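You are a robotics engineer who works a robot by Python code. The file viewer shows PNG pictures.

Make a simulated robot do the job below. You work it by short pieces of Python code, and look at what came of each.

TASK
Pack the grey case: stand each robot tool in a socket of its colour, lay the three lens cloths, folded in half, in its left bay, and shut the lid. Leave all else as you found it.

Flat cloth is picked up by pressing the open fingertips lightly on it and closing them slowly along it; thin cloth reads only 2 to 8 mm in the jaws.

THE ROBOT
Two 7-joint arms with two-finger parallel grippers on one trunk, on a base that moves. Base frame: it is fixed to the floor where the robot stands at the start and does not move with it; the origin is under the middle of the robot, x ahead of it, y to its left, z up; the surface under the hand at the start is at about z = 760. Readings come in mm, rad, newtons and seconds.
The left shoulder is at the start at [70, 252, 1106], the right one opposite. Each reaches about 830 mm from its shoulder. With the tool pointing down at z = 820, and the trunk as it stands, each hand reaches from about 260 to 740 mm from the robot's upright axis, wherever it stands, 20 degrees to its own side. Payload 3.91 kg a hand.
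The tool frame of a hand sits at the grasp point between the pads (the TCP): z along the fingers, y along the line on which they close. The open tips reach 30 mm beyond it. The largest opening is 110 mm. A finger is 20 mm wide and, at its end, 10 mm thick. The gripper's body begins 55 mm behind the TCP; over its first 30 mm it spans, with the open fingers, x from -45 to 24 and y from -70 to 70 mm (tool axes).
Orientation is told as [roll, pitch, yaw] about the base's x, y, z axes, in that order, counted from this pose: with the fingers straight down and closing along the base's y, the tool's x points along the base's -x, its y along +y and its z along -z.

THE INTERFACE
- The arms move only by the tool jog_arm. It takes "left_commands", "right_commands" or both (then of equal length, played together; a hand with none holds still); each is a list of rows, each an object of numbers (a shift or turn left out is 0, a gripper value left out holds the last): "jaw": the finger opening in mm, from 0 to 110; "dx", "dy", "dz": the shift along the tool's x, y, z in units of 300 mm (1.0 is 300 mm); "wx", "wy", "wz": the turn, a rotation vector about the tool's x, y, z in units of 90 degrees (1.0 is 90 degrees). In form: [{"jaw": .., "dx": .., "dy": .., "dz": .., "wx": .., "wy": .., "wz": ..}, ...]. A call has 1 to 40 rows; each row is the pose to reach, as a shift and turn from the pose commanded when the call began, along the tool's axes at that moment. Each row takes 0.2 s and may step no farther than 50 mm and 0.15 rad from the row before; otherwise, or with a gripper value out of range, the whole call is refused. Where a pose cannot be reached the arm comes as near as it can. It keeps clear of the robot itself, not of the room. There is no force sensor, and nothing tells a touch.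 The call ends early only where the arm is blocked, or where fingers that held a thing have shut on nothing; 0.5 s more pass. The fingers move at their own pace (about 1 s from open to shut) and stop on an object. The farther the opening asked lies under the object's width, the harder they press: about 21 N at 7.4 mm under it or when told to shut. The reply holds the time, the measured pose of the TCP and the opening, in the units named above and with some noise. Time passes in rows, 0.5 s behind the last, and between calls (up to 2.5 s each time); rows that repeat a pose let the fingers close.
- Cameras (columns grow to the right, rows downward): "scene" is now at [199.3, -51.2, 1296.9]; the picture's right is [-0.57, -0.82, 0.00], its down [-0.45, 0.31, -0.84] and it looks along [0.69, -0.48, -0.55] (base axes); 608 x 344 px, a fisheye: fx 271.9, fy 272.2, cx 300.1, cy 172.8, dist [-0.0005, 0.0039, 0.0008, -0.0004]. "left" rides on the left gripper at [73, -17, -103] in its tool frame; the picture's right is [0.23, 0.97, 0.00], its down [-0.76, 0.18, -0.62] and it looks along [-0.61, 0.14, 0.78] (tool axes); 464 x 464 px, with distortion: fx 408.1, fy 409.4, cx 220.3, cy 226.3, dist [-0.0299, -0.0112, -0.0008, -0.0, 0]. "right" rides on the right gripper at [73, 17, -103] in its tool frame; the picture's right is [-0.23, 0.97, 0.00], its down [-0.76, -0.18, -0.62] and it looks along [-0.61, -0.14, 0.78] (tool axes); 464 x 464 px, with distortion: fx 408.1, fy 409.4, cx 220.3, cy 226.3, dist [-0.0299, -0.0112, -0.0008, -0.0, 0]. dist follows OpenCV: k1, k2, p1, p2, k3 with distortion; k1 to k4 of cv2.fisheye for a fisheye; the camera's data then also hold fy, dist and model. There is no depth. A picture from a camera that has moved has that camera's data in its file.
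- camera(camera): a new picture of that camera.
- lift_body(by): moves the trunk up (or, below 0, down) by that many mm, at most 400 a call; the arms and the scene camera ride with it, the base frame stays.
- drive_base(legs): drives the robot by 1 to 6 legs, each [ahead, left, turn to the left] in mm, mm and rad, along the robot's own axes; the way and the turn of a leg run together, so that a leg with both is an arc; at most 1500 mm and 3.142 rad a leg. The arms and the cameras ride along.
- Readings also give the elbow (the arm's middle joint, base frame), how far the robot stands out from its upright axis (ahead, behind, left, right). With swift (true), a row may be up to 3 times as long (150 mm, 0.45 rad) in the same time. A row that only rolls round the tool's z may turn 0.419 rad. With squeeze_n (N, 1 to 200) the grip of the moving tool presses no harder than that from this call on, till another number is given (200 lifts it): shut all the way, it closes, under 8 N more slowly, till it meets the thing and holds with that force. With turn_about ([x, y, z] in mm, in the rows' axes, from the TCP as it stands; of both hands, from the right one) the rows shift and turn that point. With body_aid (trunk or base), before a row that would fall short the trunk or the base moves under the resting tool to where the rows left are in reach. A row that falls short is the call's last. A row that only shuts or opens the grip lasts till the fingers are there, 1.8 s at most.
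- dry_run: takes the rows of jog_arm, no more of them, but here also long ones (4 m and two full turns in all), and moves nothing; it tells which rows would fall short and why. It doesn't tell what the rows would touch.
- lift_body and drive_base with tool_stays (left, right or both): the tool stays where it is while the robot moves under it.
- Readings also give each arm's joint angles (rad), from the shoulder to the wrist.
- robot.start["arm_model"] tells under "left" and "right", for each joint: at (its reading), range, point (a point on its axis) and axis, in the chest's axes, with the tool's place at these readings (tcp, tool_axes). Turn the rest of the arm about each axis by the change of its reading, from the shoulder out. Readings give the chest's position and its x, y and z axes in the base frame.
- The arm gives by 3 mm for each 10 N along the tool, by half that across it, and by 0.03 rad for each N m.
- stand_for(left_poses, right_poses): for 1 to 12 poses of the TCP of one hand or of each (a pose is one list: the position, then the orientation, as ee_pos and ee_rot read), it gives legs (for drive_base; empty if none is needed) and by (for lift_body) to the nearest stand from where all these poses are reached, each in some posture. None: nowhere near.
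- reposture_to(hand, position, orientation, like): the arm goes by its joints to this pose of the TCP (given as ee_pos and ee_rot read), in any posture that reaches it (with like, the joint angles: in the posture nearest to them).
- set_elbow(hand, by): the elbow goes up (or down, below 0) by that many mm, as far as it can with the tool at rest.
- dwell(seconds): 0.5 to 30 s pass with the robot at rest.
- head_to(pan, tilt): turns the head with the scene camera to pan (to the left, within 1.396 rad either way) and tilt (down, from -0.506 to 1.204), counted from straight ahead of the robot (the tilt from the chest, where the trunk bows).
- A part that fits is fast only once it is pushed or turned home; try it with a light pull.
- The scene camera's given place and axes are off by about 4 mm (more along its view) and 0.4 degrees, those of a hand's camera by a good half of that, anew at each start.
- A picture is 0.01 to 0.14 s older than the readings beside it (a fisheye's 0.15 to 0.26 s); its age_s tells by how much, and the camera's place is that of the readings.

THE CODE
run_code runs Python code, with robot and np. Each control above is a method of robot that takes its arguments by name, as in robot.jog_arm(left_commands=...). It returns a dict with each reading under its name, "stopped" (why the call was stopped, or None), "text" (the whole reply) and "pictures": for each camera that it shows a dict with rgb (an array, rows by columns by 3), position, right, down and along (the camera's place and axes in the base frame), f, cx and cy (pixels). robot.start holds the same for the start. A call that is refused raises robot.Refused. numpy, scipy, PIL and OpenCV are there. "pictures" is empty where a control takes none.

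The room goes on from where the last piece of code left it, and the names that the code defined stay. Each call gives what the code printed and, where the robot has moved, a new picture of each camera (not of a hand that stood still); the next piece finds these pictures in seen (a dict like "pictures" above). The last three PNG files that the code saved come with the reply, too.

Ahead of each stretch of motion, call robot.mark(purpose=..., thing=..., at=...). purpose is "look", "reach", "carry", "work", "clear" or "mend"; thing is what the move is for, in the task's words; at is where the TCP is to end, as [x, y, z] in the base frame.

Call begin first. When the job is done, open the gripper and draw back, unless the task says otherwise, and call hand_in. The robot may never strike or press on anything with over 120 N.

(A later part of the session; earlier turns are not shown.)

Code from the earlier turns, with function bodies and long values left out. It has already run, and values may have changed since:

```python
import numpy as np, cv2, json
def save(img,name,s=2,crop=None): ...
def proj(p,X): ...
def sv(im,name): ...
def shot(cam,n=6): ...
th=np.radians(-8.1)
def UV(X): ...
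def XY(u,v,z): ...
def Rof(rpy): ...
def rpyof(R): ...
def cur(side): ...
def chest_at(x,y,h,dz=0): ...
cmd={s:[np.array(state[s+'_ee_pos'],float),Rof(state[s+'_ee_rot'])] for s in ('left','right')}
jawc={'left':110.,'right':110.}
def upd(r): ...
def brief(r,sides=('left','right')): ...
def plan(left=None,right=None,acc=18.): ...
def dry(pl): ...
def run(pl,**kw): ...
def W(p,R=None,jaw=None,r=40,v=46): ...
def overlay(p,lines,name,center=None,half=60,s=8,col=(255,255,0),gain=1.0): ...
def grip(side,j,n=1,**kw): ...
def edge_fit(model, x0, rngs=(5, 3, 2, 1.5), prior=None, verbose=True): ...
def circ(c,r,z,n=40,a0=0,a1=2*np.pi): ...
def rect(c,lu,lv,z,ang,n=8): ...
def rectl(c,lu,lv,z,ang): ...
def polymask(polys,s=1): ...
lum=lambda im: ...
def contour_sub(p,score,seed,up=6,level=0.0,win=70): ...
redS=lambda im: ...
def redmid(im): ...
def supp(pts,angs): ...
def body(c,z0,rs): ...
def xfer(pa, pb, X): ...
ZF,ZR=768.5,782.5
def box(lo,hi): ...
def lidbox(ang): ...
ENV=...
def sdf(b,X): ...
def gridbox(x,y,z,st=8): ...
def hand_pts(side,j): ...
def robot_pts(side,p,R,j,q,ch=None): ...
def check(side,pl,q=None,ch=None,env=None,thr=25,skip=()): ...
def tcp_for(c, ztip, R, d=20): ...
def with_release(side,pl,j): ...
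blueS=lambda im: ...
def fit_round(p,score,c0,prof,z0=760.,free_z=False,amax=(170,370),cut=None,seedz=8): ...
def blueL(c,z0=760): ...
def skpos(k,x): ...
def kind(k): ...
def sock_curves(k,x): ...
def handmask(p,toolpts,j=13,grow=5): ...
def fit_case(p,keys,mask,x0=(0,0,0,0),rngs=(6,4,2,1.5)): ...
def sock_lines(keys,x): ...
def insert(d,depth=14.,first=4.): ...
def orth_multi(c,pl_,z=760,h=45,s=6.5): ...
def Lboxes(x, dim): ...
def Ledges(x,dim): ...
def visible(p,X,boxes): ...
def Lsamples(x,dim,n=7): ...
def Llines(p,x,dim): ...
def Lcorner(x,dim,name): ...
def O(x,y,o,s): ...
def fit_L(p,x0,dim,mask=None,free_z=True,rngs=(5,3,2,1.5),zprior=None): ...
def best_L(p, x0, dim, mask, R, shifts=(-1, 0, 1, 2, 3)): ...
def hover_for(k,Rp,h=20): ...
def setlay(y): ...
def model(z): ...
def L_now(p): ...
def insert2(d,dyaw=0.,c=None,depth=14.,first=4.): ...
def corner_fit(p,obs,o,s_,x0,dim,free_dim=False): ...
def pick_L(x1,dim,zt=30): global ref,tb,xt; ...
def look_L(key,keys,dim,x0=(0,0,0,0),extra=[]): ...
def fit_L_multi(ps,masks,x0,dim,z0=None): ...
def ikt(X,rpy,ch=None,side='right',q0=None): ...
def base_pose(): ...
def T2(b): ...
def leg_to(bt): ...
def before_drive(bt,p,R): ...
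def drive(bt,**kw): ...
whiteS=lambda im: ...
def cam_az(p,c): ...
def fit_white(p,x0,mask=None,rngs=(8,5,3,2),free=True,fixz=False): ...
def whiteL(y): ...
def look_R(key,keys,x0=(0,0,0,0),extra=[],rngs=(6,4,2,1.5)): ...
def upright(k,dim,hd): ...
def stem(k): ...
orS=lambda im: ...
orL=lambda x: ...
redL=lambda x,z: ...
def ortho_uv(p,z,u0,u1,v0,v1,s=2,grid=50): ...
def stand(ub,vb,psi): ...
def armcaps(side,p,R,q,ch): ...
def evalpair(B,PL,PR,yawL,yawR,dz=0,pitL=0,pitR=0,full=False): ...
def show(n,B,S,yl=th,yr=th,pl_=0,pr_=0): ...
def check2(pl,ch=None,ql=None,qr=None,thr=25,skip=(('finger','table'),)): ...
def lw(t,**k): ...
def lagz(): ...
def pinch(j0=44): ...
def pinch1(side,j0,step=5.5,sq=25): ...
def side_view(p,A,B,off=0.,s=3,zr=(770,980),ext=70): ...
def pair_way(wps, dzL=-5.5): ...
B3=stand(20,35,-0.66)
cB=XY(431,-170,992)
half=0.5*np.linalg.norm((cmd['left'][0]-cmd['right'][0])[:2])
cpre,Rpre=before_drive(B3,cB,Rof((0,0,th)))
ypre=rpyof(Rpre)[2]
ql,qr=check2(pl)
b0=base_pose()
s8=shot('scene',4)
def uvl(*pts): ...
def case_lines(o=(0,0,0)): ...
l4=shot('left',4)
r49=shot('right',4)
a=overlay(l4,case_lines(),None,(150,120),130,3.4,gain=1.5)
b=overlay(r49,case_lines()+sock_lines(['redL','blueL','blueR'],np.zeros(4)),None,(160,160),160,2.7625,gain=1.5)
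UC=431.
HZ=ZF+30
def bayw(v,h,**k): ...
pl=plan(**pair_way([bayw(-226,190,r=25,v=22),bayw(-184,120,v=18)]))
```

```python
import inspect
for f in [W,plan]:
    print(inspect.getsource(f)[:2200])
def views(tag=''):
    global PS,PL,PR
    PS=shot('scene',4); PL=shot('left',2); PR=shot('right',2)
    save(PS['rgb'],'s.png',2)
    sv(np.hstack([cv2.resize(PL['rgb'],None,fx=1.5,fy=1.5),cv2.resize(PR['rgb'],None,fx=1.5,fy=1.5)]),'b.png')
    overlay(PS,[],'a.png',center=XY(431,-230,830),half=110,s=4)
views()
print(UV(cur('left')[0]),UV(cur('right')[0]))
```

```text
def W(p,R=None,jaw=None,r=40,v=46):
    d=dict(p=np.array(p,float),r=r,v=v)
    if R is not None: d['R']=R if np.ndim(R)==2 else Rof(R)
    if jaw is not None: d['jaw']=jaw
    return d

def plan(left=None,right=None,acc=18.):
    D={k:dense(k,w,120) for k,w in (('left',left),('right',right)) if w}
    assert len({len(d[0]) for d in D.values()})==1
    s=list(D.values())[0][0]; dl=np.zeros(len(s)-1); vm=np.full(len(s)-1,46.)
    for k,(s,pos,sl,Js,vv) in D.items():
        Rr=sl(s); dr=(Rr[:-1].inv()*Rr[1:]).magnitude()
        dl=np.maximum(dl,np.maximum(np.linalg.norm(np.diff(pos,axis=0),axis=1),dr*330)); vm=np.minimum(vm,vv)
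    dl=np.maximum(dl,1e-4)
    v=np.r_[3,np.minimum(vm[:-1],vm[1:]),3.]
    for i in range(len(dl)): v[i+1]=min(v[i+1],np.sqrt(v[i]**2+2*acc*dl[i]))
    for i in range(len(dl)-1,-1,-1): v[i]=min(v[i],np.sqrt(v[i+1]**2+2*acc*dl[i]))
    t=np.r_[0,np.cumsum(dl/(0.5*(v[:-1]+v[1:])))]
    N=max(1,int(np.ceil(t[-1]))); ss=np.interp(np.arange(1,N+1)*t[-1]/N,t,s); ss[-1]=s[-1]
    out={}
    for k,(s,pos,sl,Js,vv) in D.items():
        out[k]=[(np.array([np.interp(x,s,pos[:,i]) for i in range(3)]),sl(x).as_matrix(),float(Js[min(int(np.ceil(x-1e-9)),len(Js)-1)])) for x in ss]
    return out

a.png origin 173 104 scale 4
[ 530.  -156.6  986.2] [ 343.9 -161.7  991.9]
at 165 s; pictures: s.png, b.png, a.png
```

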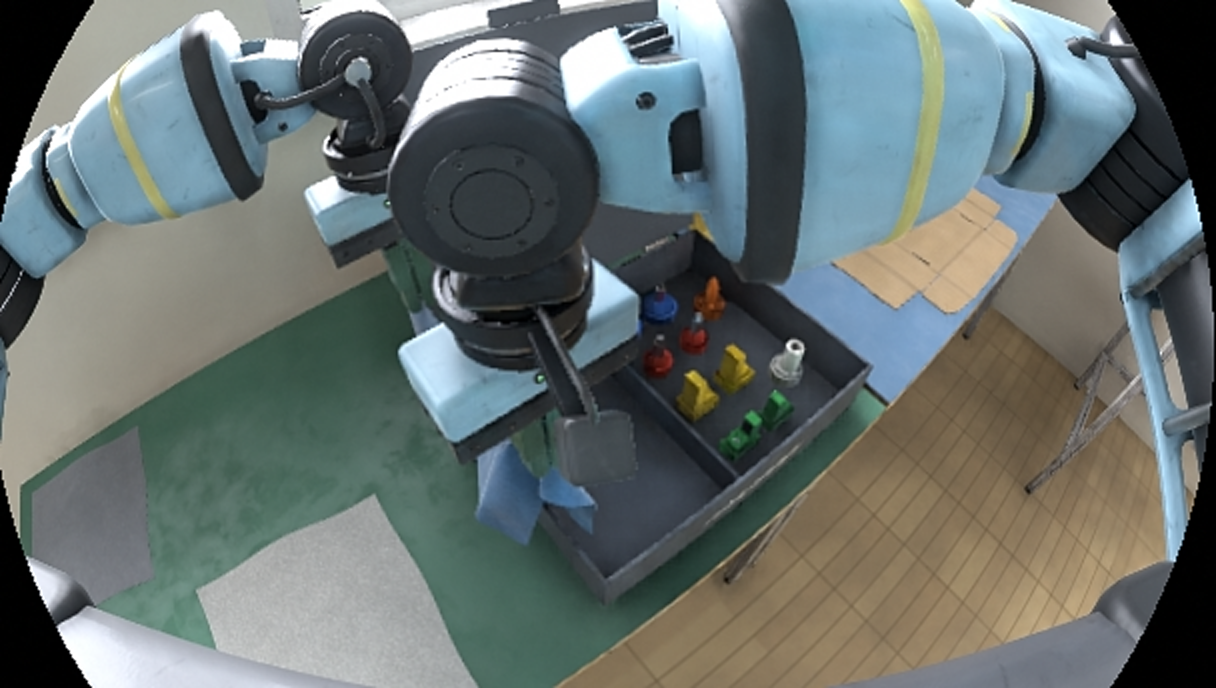

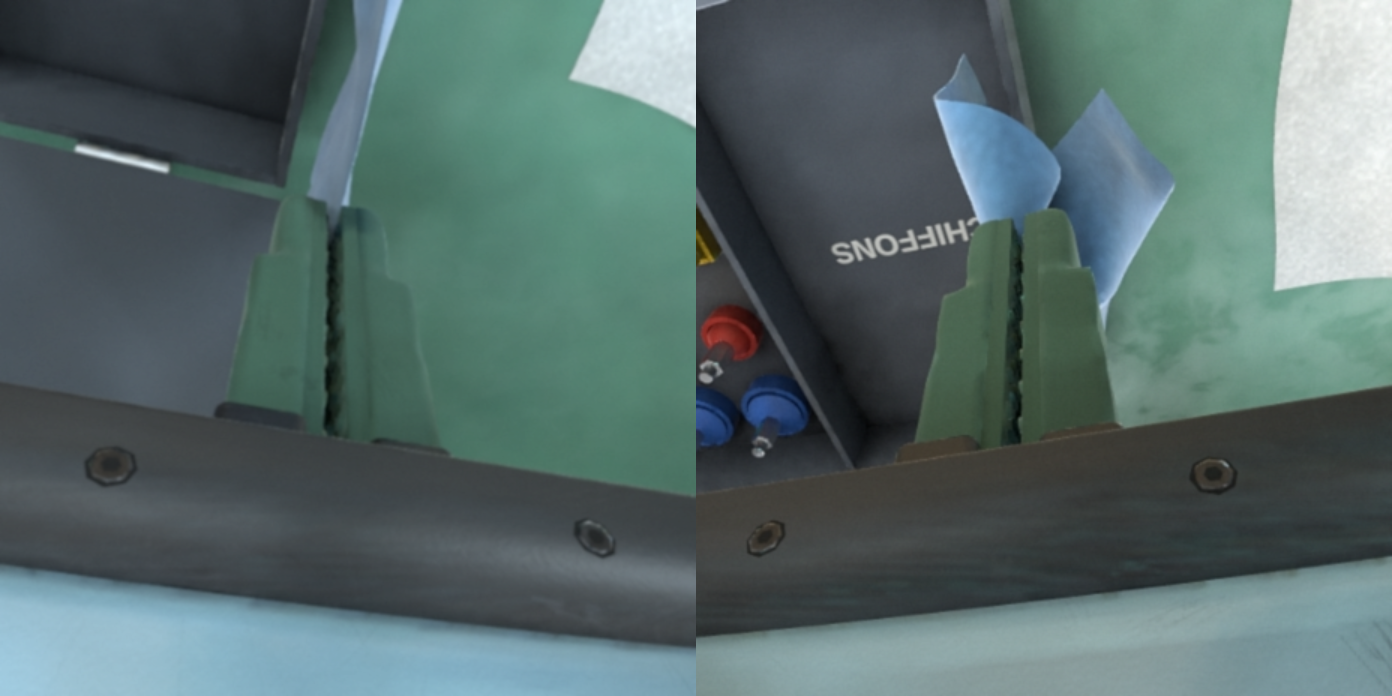

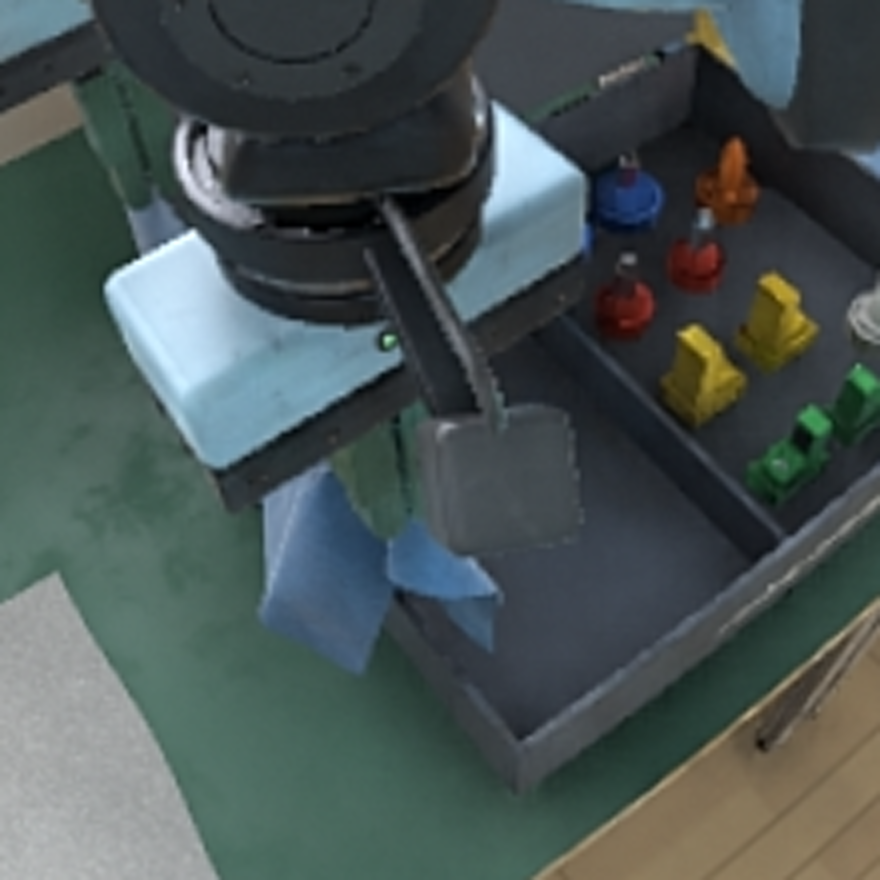

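```python
def bayw(vv,h,uc=None,hf=None,**k): return (XY(uc or UC,vv,HZ+h),th,hf or half,k)
pl=plan(**pair_way([bayw(-226,188,r=25,v=30),bayw(-222,150,r=25,v=25),bayw(-186,120,v=18)]))
print(len(pl['left'])); check2(pl); dry(pl)
```

```text
8
left end q [2.19, 0.5, -1.73, 1.63, -1.48, 1.46, -1.38] elbow [ 564.    40.7 1133.3] margin 0.43 err 0.0 close: {}
right end q [2.35, 0.2, -1.81, 1.94, 1.75, -1.31, 1.05] elbow [ 103.1 -449.4 1183.7] margin 0.51 err 0.0 close: {}
arm gap (32, 2)
8 rows; dry: every row is in reach
at 165 s; pictures: scene
```

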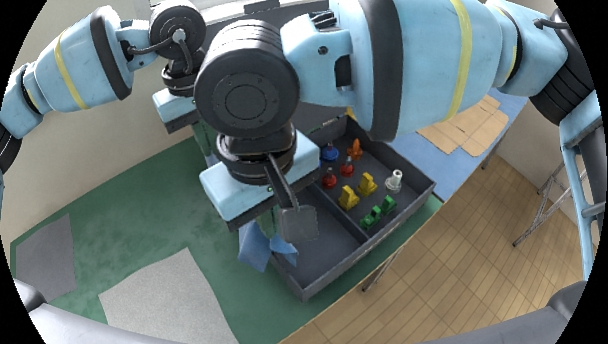

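```python
pl=plan(**pair_way([bayw(-236,190,r=20,v=24),bayw(-228,150,r=25,v=20),bayw(-188,121,v=16)]))
print(len(pl['left'])); check2(pl)
robot.mark(purpose='carry',thing='blue lens cloth',at=pl['right'][-1][0].tolist())
r=run(pl); views()
```

```text
9
left end q [2.19, 0.49, -1.73, 1.62, -1.48, 1.46, -1.38] elbow [ 563.2   38.9 1133.8] margin 0.43 err 0.0 close: {}
right end q [2.35, 0.2, -1.81, 1.94, 1.75, -1.31, 1.05] elbow [ 101.6 -450.6 1183.6] margin 0.51 err 0.0 close: {}
arm gap (32, 2)
t 167.9 stopped: None
  left [491.2, -260.8, 913.9] [0.004, 0.0, -0.14] open 1.9 q [2.18, 0.49, -1.7, 1.62, -1.49, 1.48, -1.38] elb [562.9, 38.1, 1130.0]
  right [309.5, -233.9, 919.0] [0.003, 0.003, -0.14] open 1.6 q [2.33, 0.2, -1.8, 1.94, 1.75, -1.32, 1.04] elb [102.0, -452.0, 1179.9]
  base [28.6, 31.3, -0.782] chest [64.2, -6.2, 1114.1] out [590.0, 300.0, 450.0, 350.0]
a.png origin 173 104 scale 4
at 168 s; pictures: scene, right, left, s.png, b.png, a.png
```

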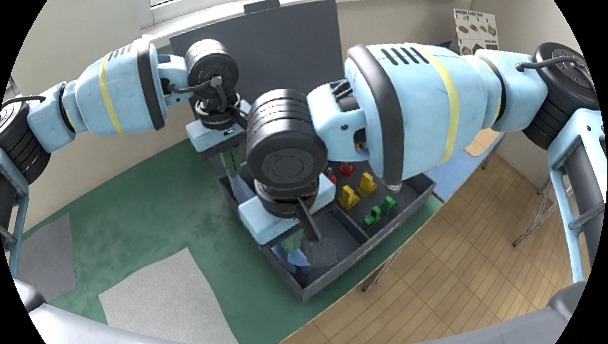

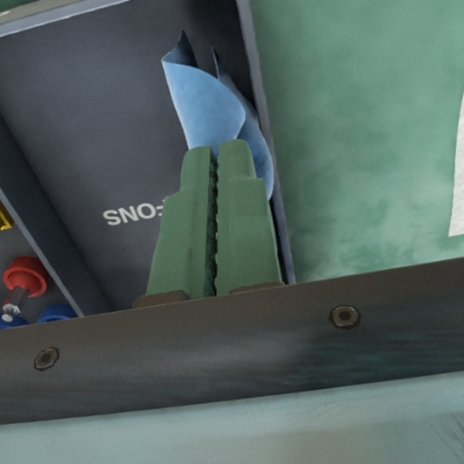

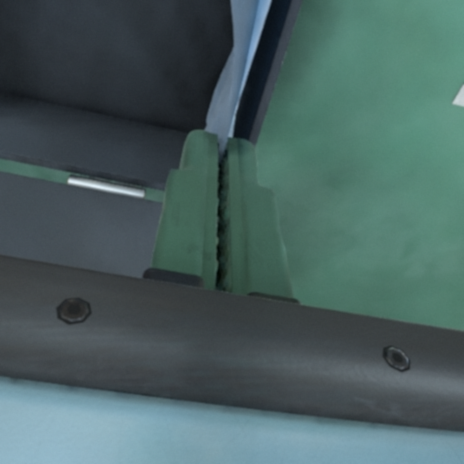

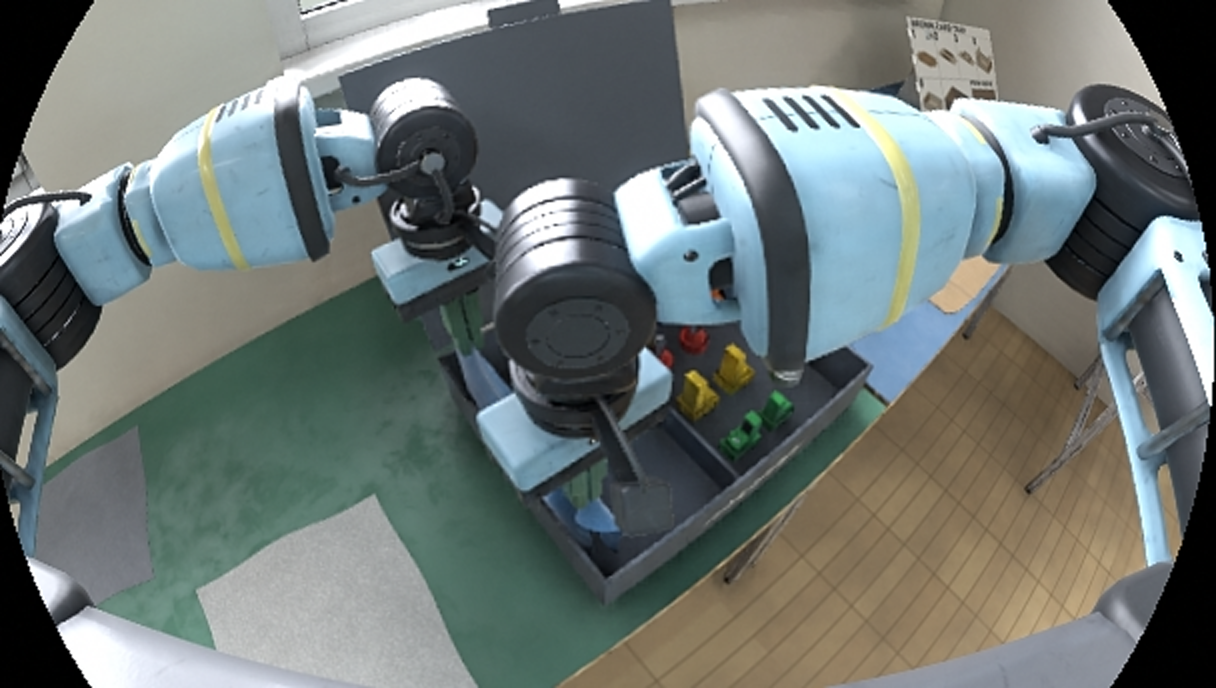

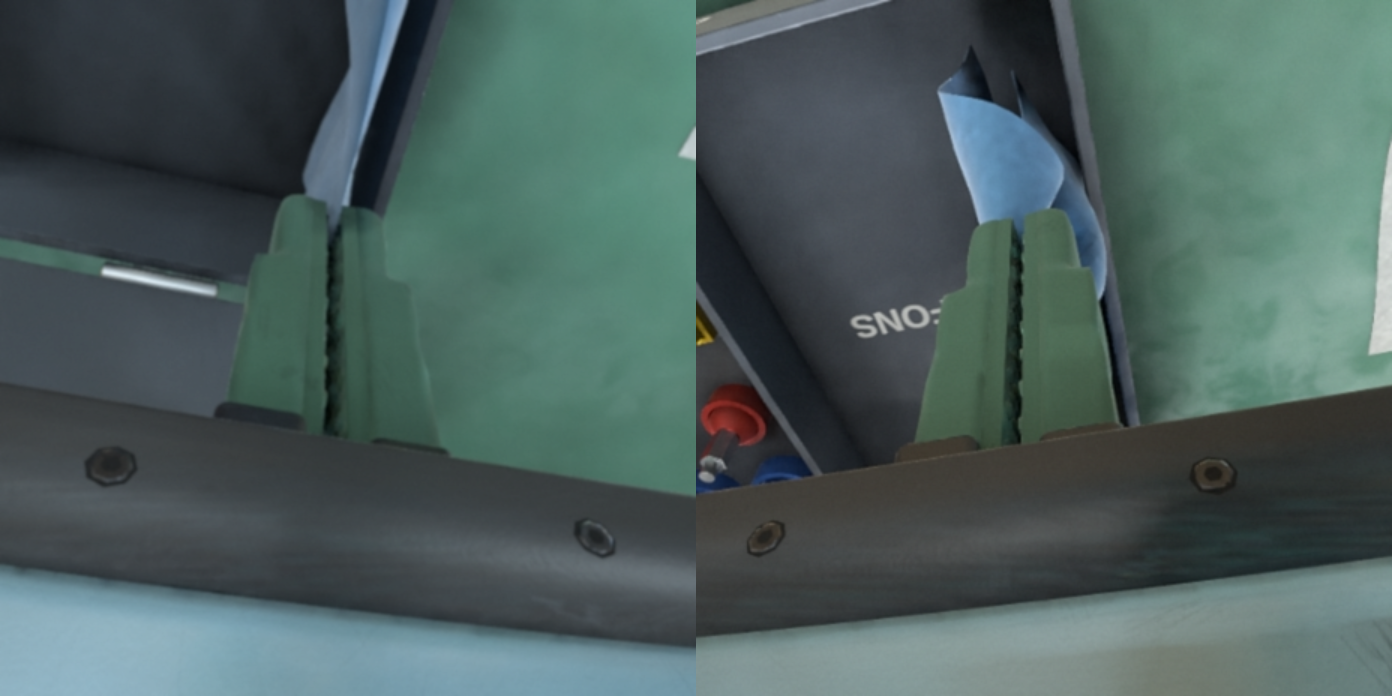

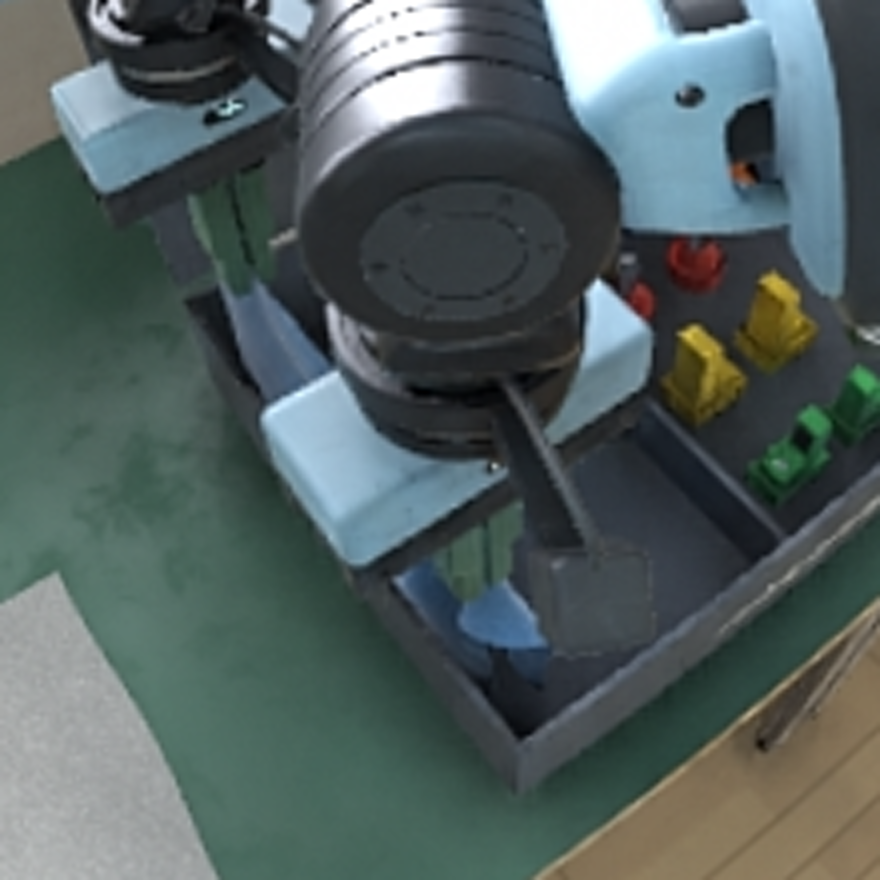

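```python
pl=plan(**pair_way([bayw(-188,110,r=5,v=12),bayw(-218,99,r=15,v=16),bayw(-296,14,r=6,v=16),bayw(-304,8,v=10)]))
print(len(pl['left'])); check2(pl,thr=15); dry(pl)
```

```text
12
left end q [1.97, 0.08, -1.76, 1.0, -1.56, 1.34, -1.57] elbow [ 487.5  -74.2 1060.1] margin 0.48 err 0.0 close: {('finger', 'div'): (15, 11)}
right end q [2.16, 0.41, -1.99, 1.85, 1.53, -1.17, 0.79] elbow [  48.9 -496.1 1116.5] margin 0.57 err 0.0 close: {('finger', 'div'): (15, 11)}
arm gap (32, 0)
12 rows; dry: every row is in reach
at 168 s; pictures: scene
```

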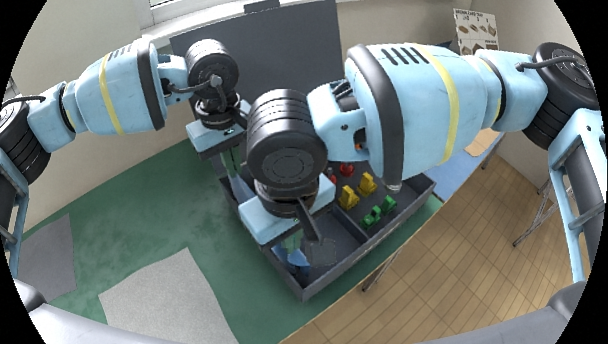

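```python
robot.mark(purpose='carry',thing='blue lens cloth',at=pl['right'][-1][0].tolist())
r=run(pl); views(); print(UV(cur('left')[0]),UV(cur('right')[0]))
```

```text
t 171.7 stopped: None
  left [475.9, -375.1, 800.8] [0.003, -0.002, -0.143] open 1.9 q [1.97, 0.08, -1.76, 0.99, -1.56, 1.34, -1.58] elb [486.2, -75.0, 1060.9]
  right [292.7, -348.3, 807.0] [0.002, 0.001, -0.14] open 1.6 q [2.17, 0.4, -2.0, 1.84, 1.54, -1.17, 0.78] elb [49.9, -495.0, 1118.9]
  base [28.6, 31.3, -0.782] chest [63.9, -5.8, 1115.1] out [660.0, 300.0, 320.0, 430.0]
a.png origin 174 104 scale 4
[ 524.  -304.3  800.8] [ 338.9 -303.6  807. ]
at 172 s; pictures: scene, right, left, s.png, b.png, a.png
```

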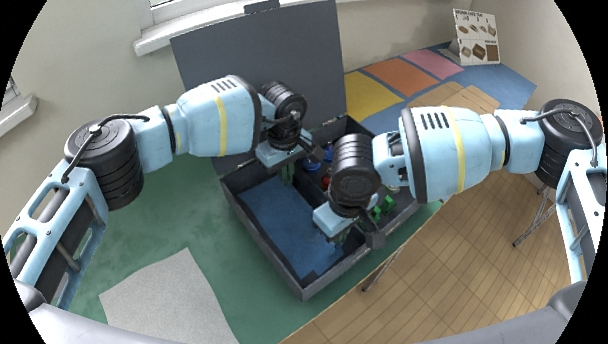

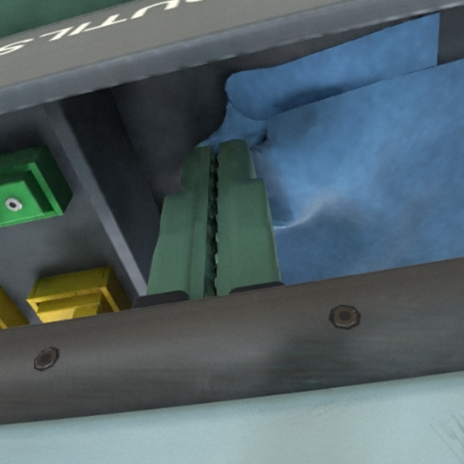

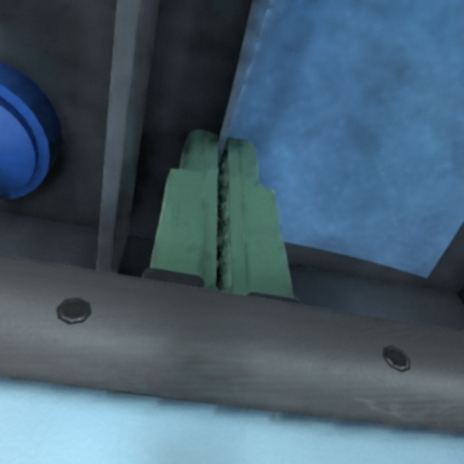

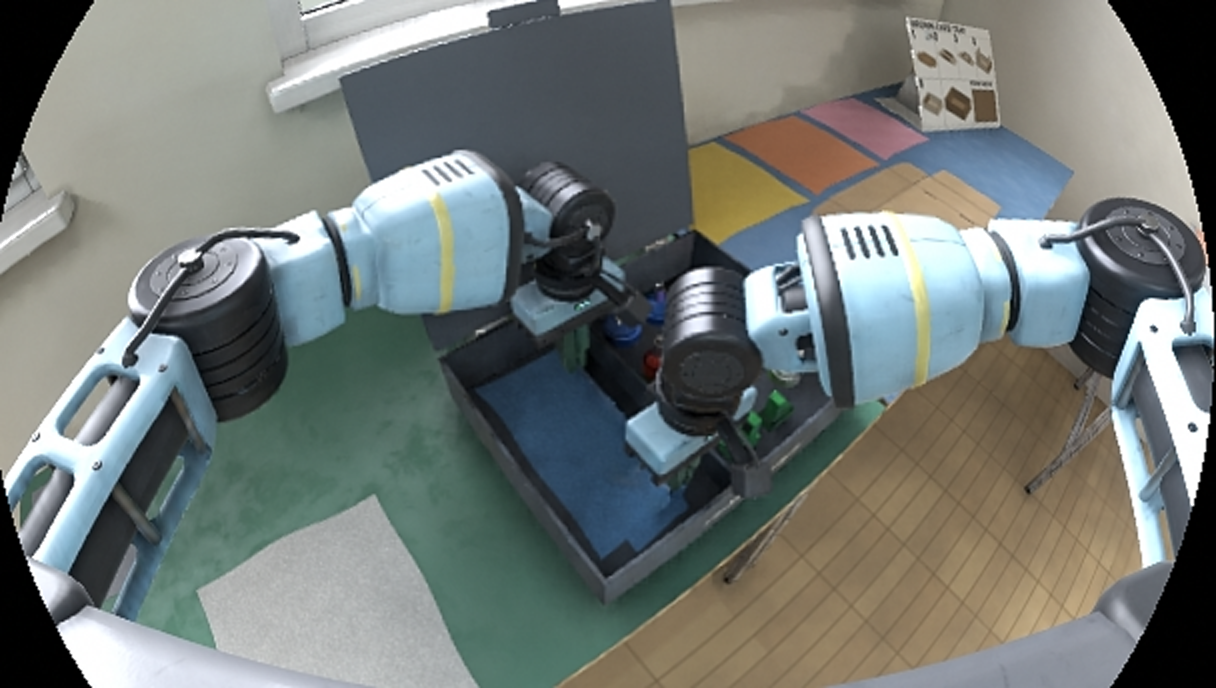

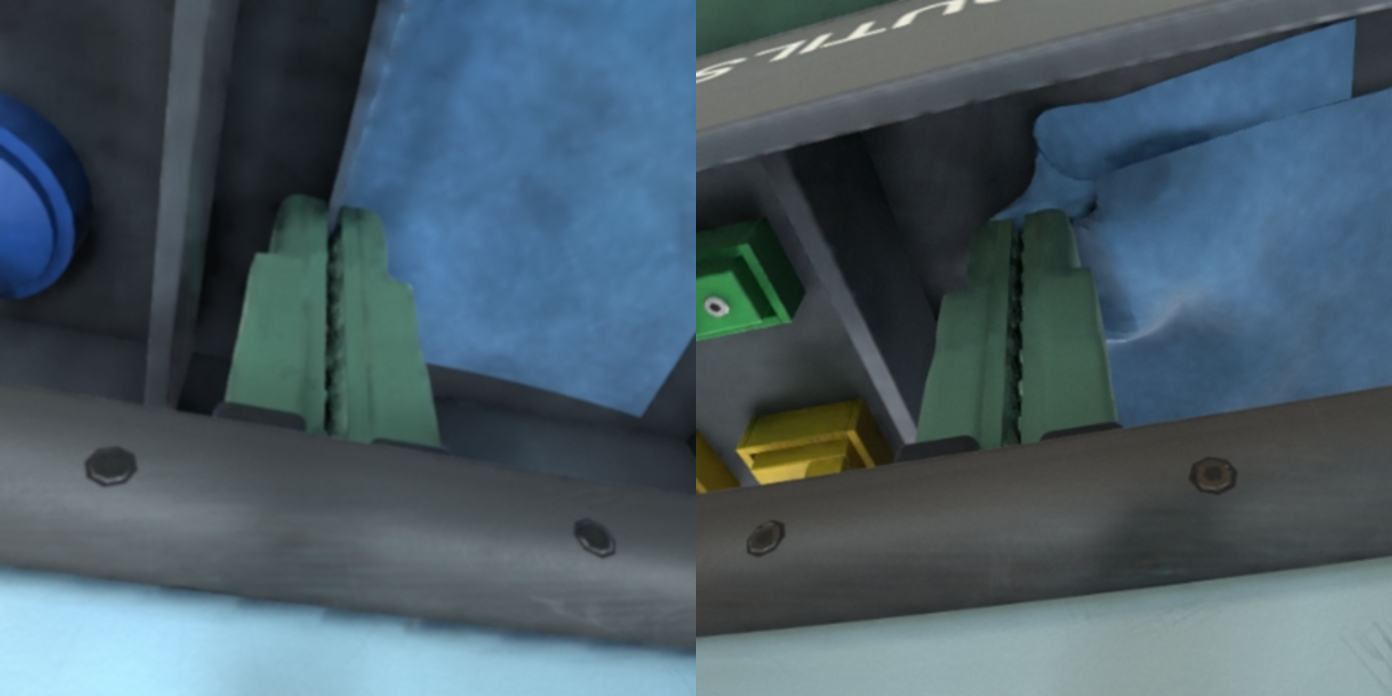

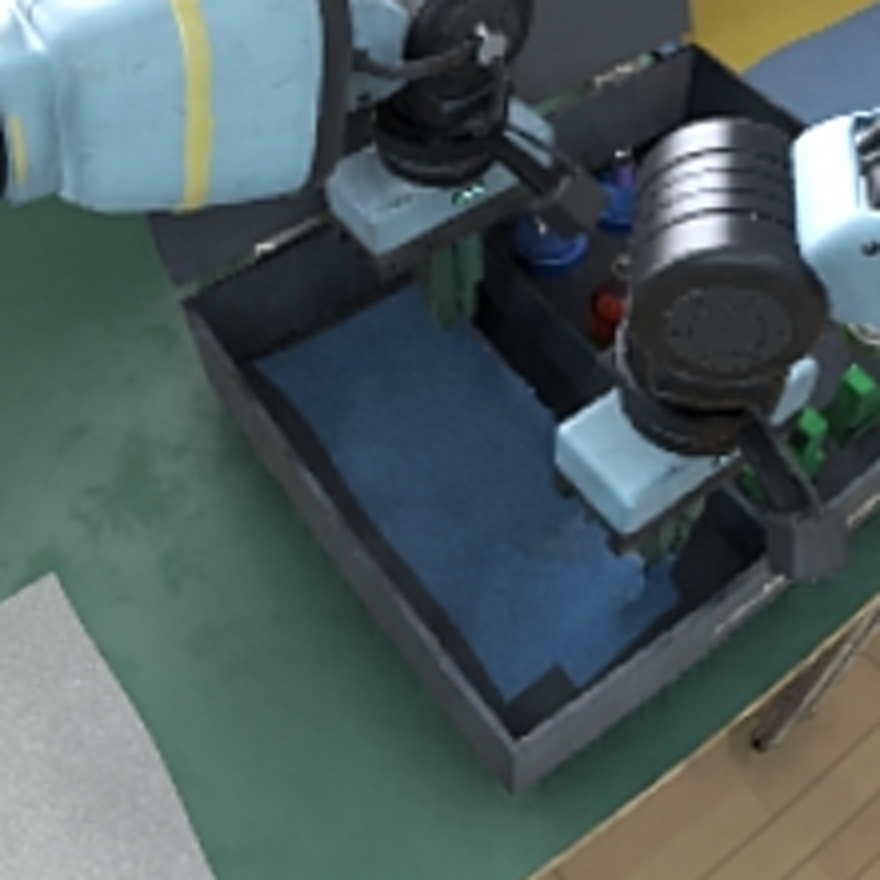

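```python
PS=shot('scene',8); PR=shot('right',4); PL=shot('left',4)
def gain(p,g): 
    q=dict(p); q['rgb']=np.clip(p['rgb'].astype(float)*g,0,255).astype(np.uint8); return q
a=ortho_uv(gain(PS,1.8),771,270,600,-360,-150,s=3); b=ortho_uv(gain(PR,1.4),771,270,600,-360,-150,s=3); c=ortho_uv(gain(PL,1.4),771,270,600,-360,-150,s=3)
print(a.shape); sv(np.hstack([a,b,c]),'a.png')
```

```text
(990, 630, 3)
at 172 s; pictures: a.png
```

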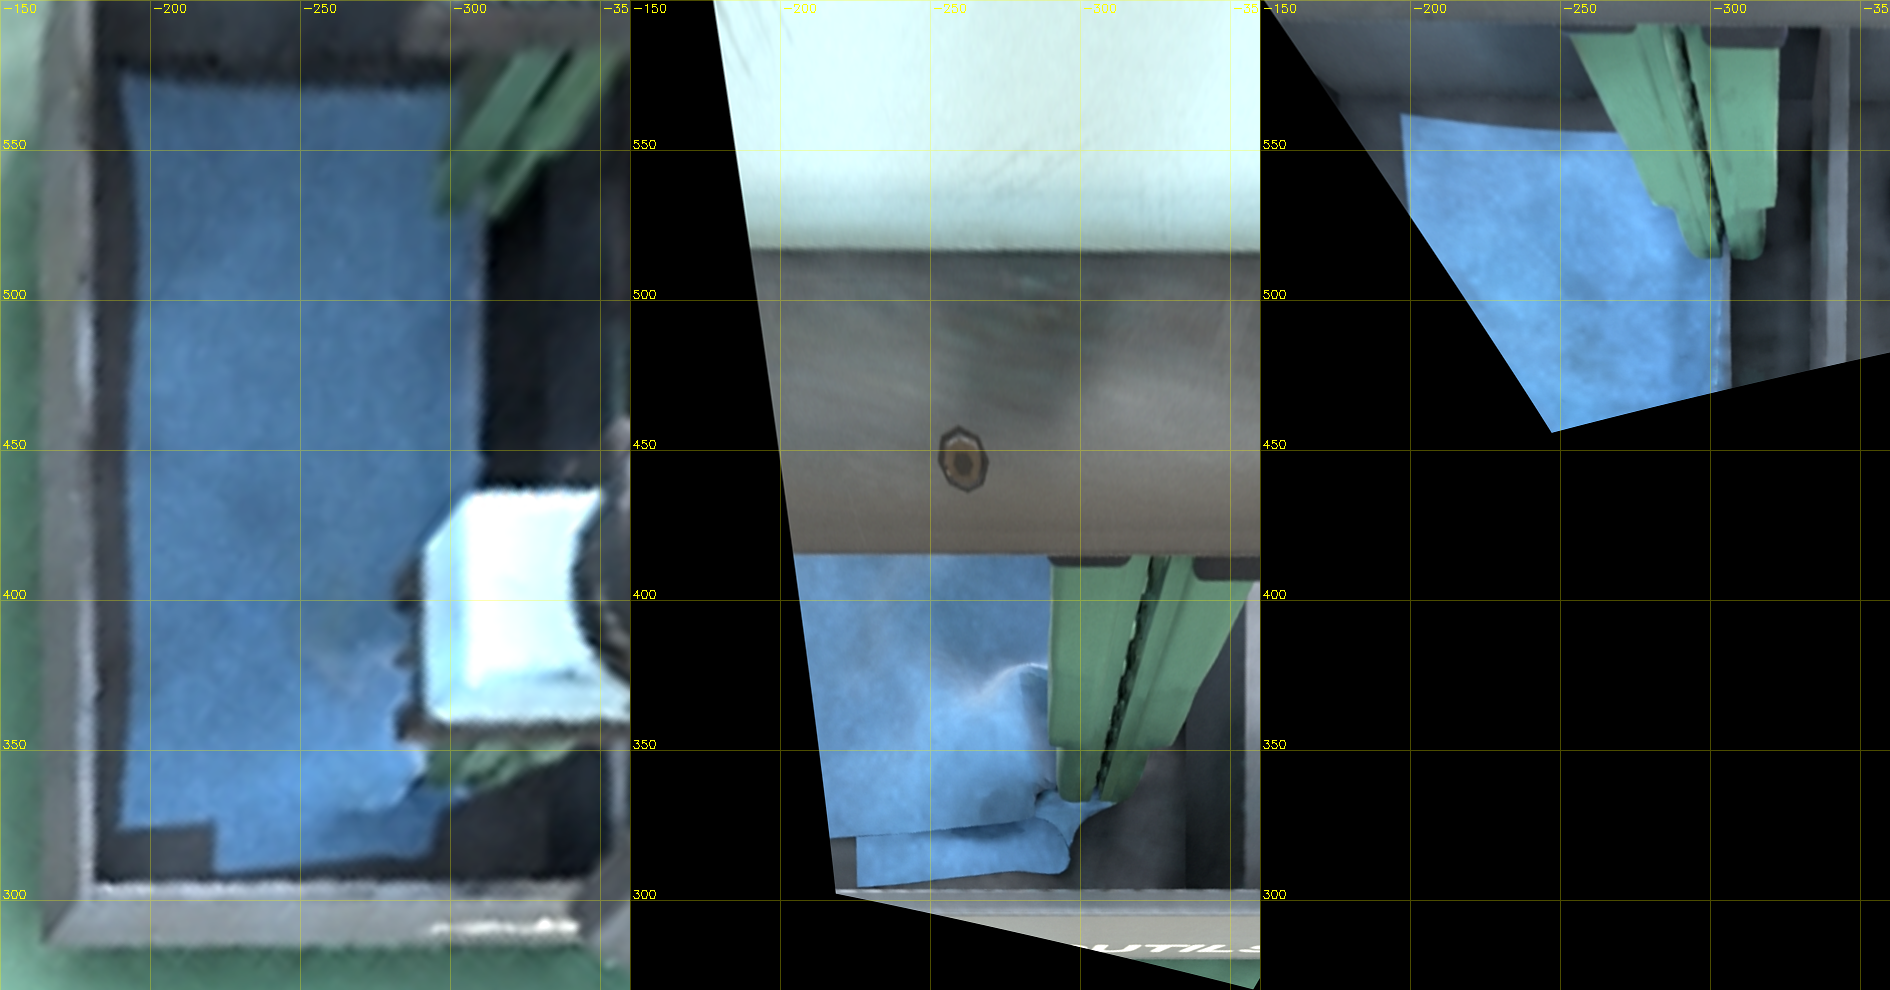

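```python
robot.mark(purpose='clear',thing='blue lens cloth',at=XY(UC-half,-303,HZ+50).tolist())
rows=[{'jaw':16.}]
r=robot.jog_arm(left_commands=rows,right_commands=rows); upd(r); jawc['left']=jawc['right']=16; brief(r)
pl=plan(**pair_way([bayw(-305,25,r=10,v=14,jaw=16),bayw(-300,55,v=20,jaw=16)]))
r=run(pl)
def bayview(z=771):
    global PS,PL,PR
    PS=shot('scene',8); PR=shot('right',4); PL=shot('left',4)
    a=ortho_uv(gain(PS,1.8),z,270,600,-360,-150,s=3); b=ortho_uv(gain(PR,1.4),z,270,600,-360,-150,s=3); c=ortho_uv(gain(PL,1.4),z,270,600,-360,-150,s=3)
    sv(np.hstack([a,b,c]),'a.png')
    sv(np.hstack([cv2.resize(PL['rgb'],None,fx=2,fy=2),cv2.resize(PR['rgb'],None,fx=2,fy=2)]),'b.png')
bayview()
```

```text
t 172.8 stopped: None
  left [476.0, -375.1, 800.7] [0.003, -0.002, -0.143] open 16.1 q [1.97, 0.08, -1.76, 0.99, -1.56, 1.34, -1.58] elb [486.2, -75.0, 1060.9]
  right [292.7, -348.3, 806.3] [0.002, 0.001, -0.14] open 15.5 q [2.16, 0.4, -2.0, 1.84, 1.54, -1.16, 0.79] elb [50.0, -495.0, 1117.9]
  base [28.6, 31.3, -0.782] chest [63.9, -5.9, 1115.1] out [660.0, 300.0, 320.0, 430.0]
t 174.0 stopped: None
  left [476.2, -370.9, 848.0] [0.002, -0.002, -0.142] open 16.1 q [2.04, 0.12, -1.73, 1.08, -1.53, 1.41, -1.54] elb [496.9, -66.9, 1087.0]
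  right [292.8, -344.6, 853.6] [0.002, 0.0, -0.14] open 15.5 q [2.23, 0.42, -1.94, 1.88, 1.61, -1.24, 0.79] elb [43.0, -497.0, 1142.0]
  base [28.6, 31.3, -0.782] chest [63.9, -5.9, 1115.1] out [660.0, 300.0, 340.0, 430.0]
at 174 s; pictures: scene, right, left, a.png, b.png
```

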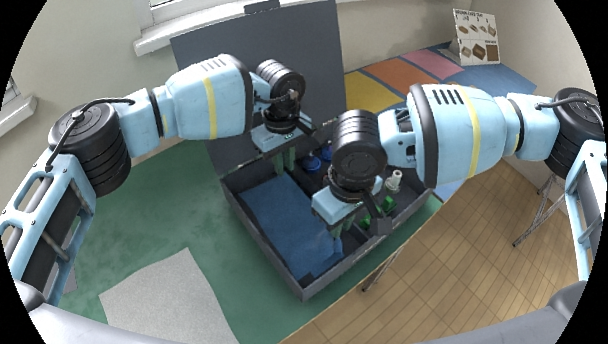

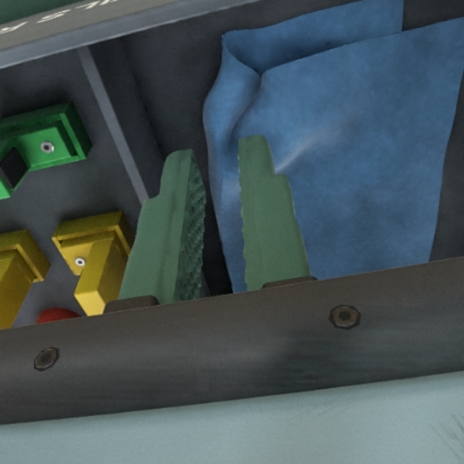

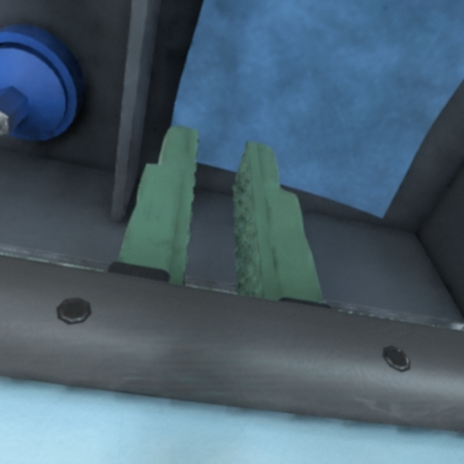

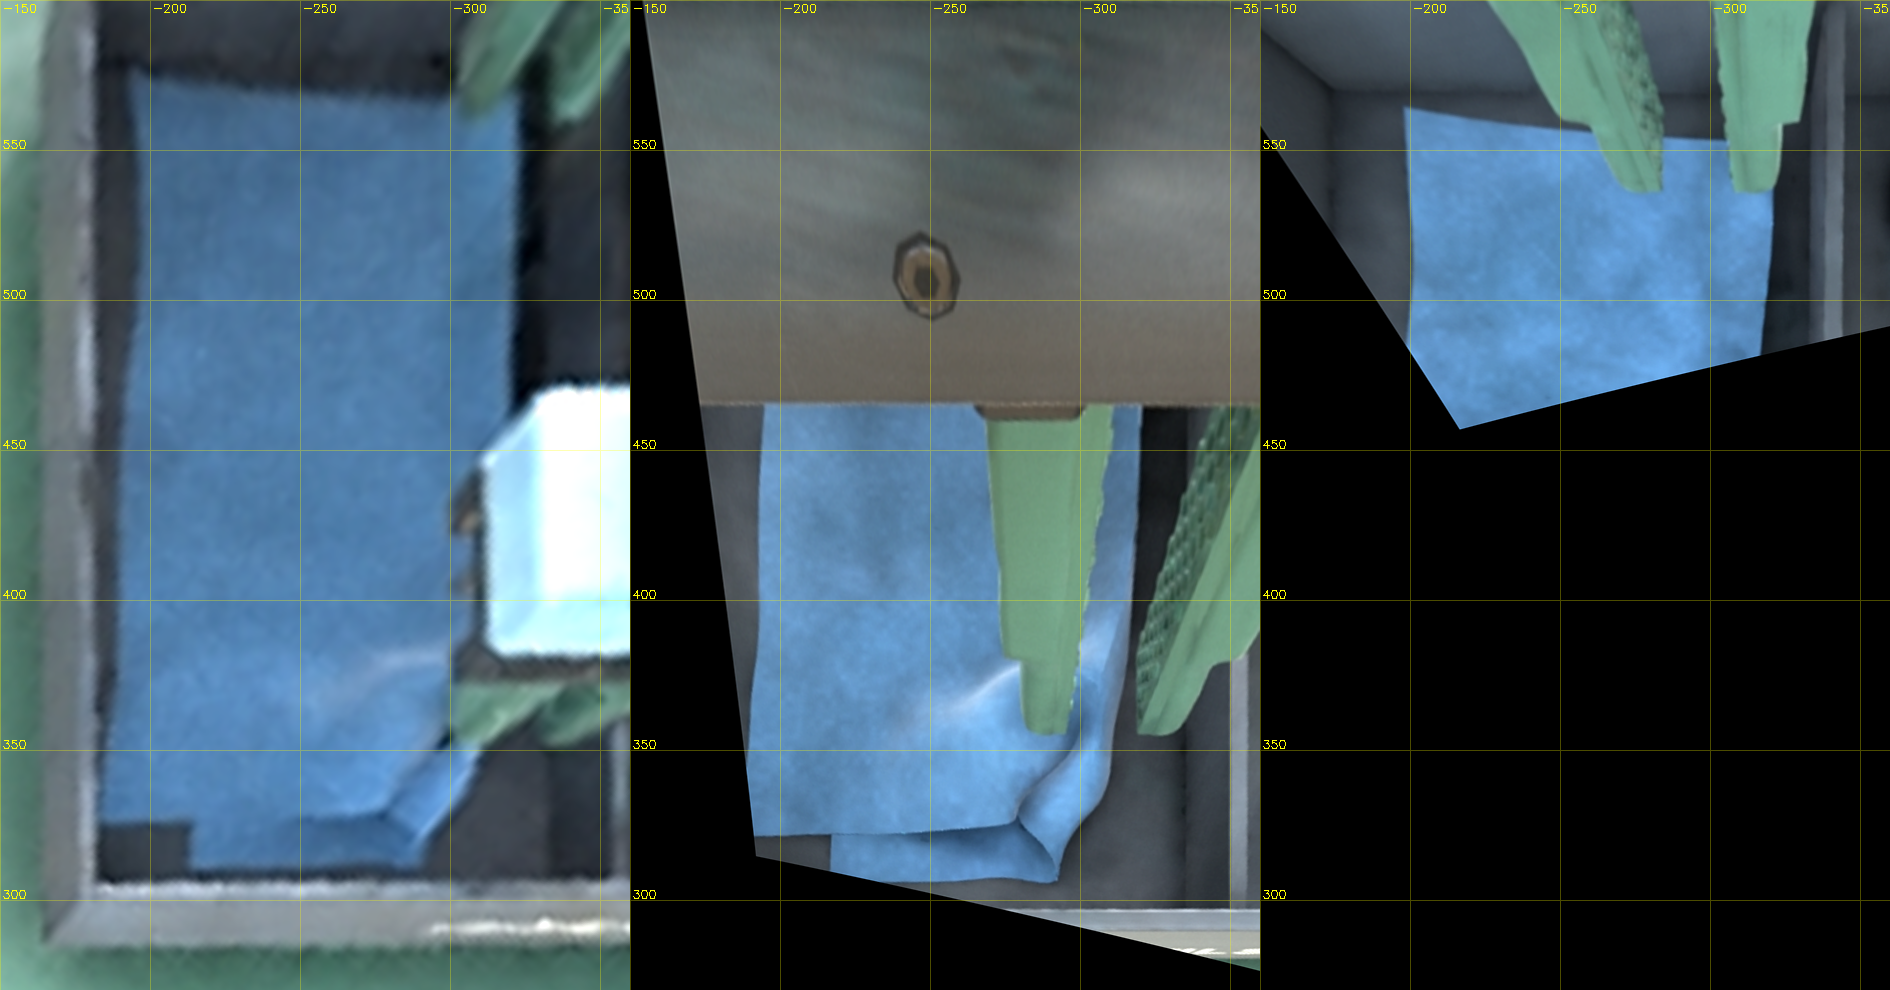

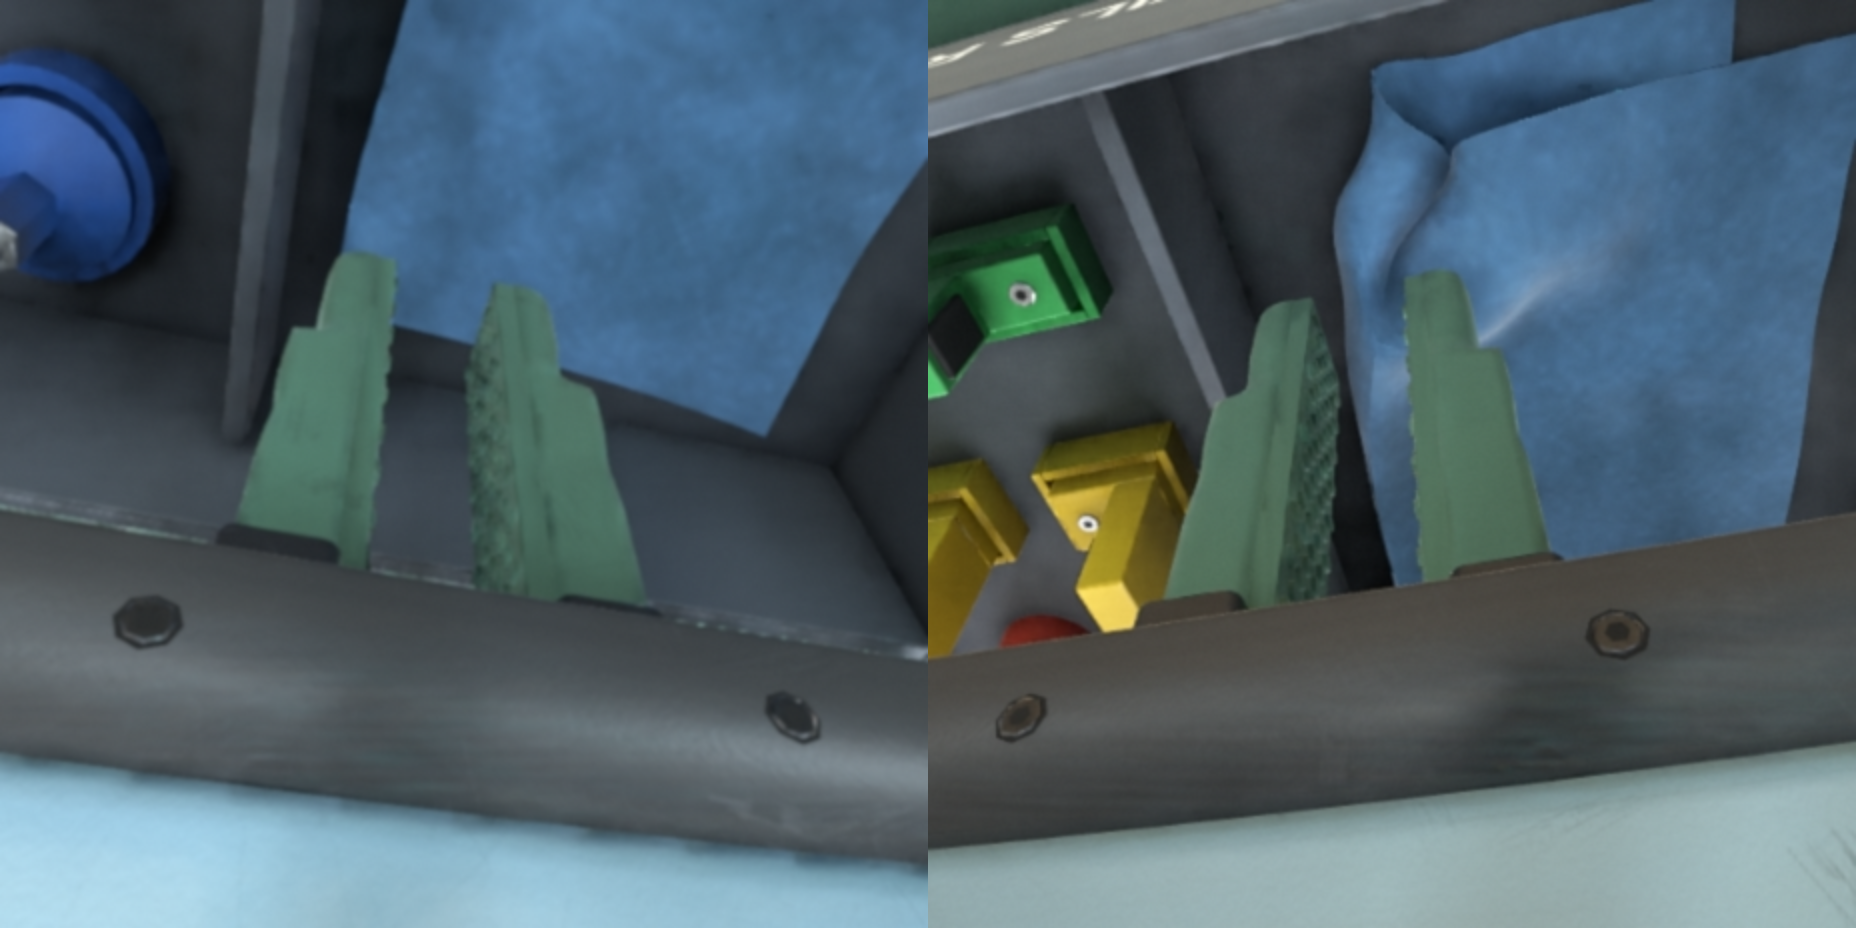

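```python
a=ortho_uv(gain(PR,1.4),772,280,400,-340,-160,s=7,grid=20); sv(a,'a.png')
a=ortho_uv(gain(PS,2.0),772,280,400,-340,-160,s=7,grid=20); sv(a,'b.png')
a=ortho_uv(gain(PR,1.4),834,260,380,-340,-160,s=7,grid=20); sv(a,'c.png')
print(ENV.keys() if isinstance(ENV,dict) else ENV)
```

```text
dict_keys(['lid', 'wallL', 'wallR', 'wallF', 'wallB', 'div', 'table', 'wall', 'sill'])
at 174 s; pictures: a.png, b.png, c.png
```

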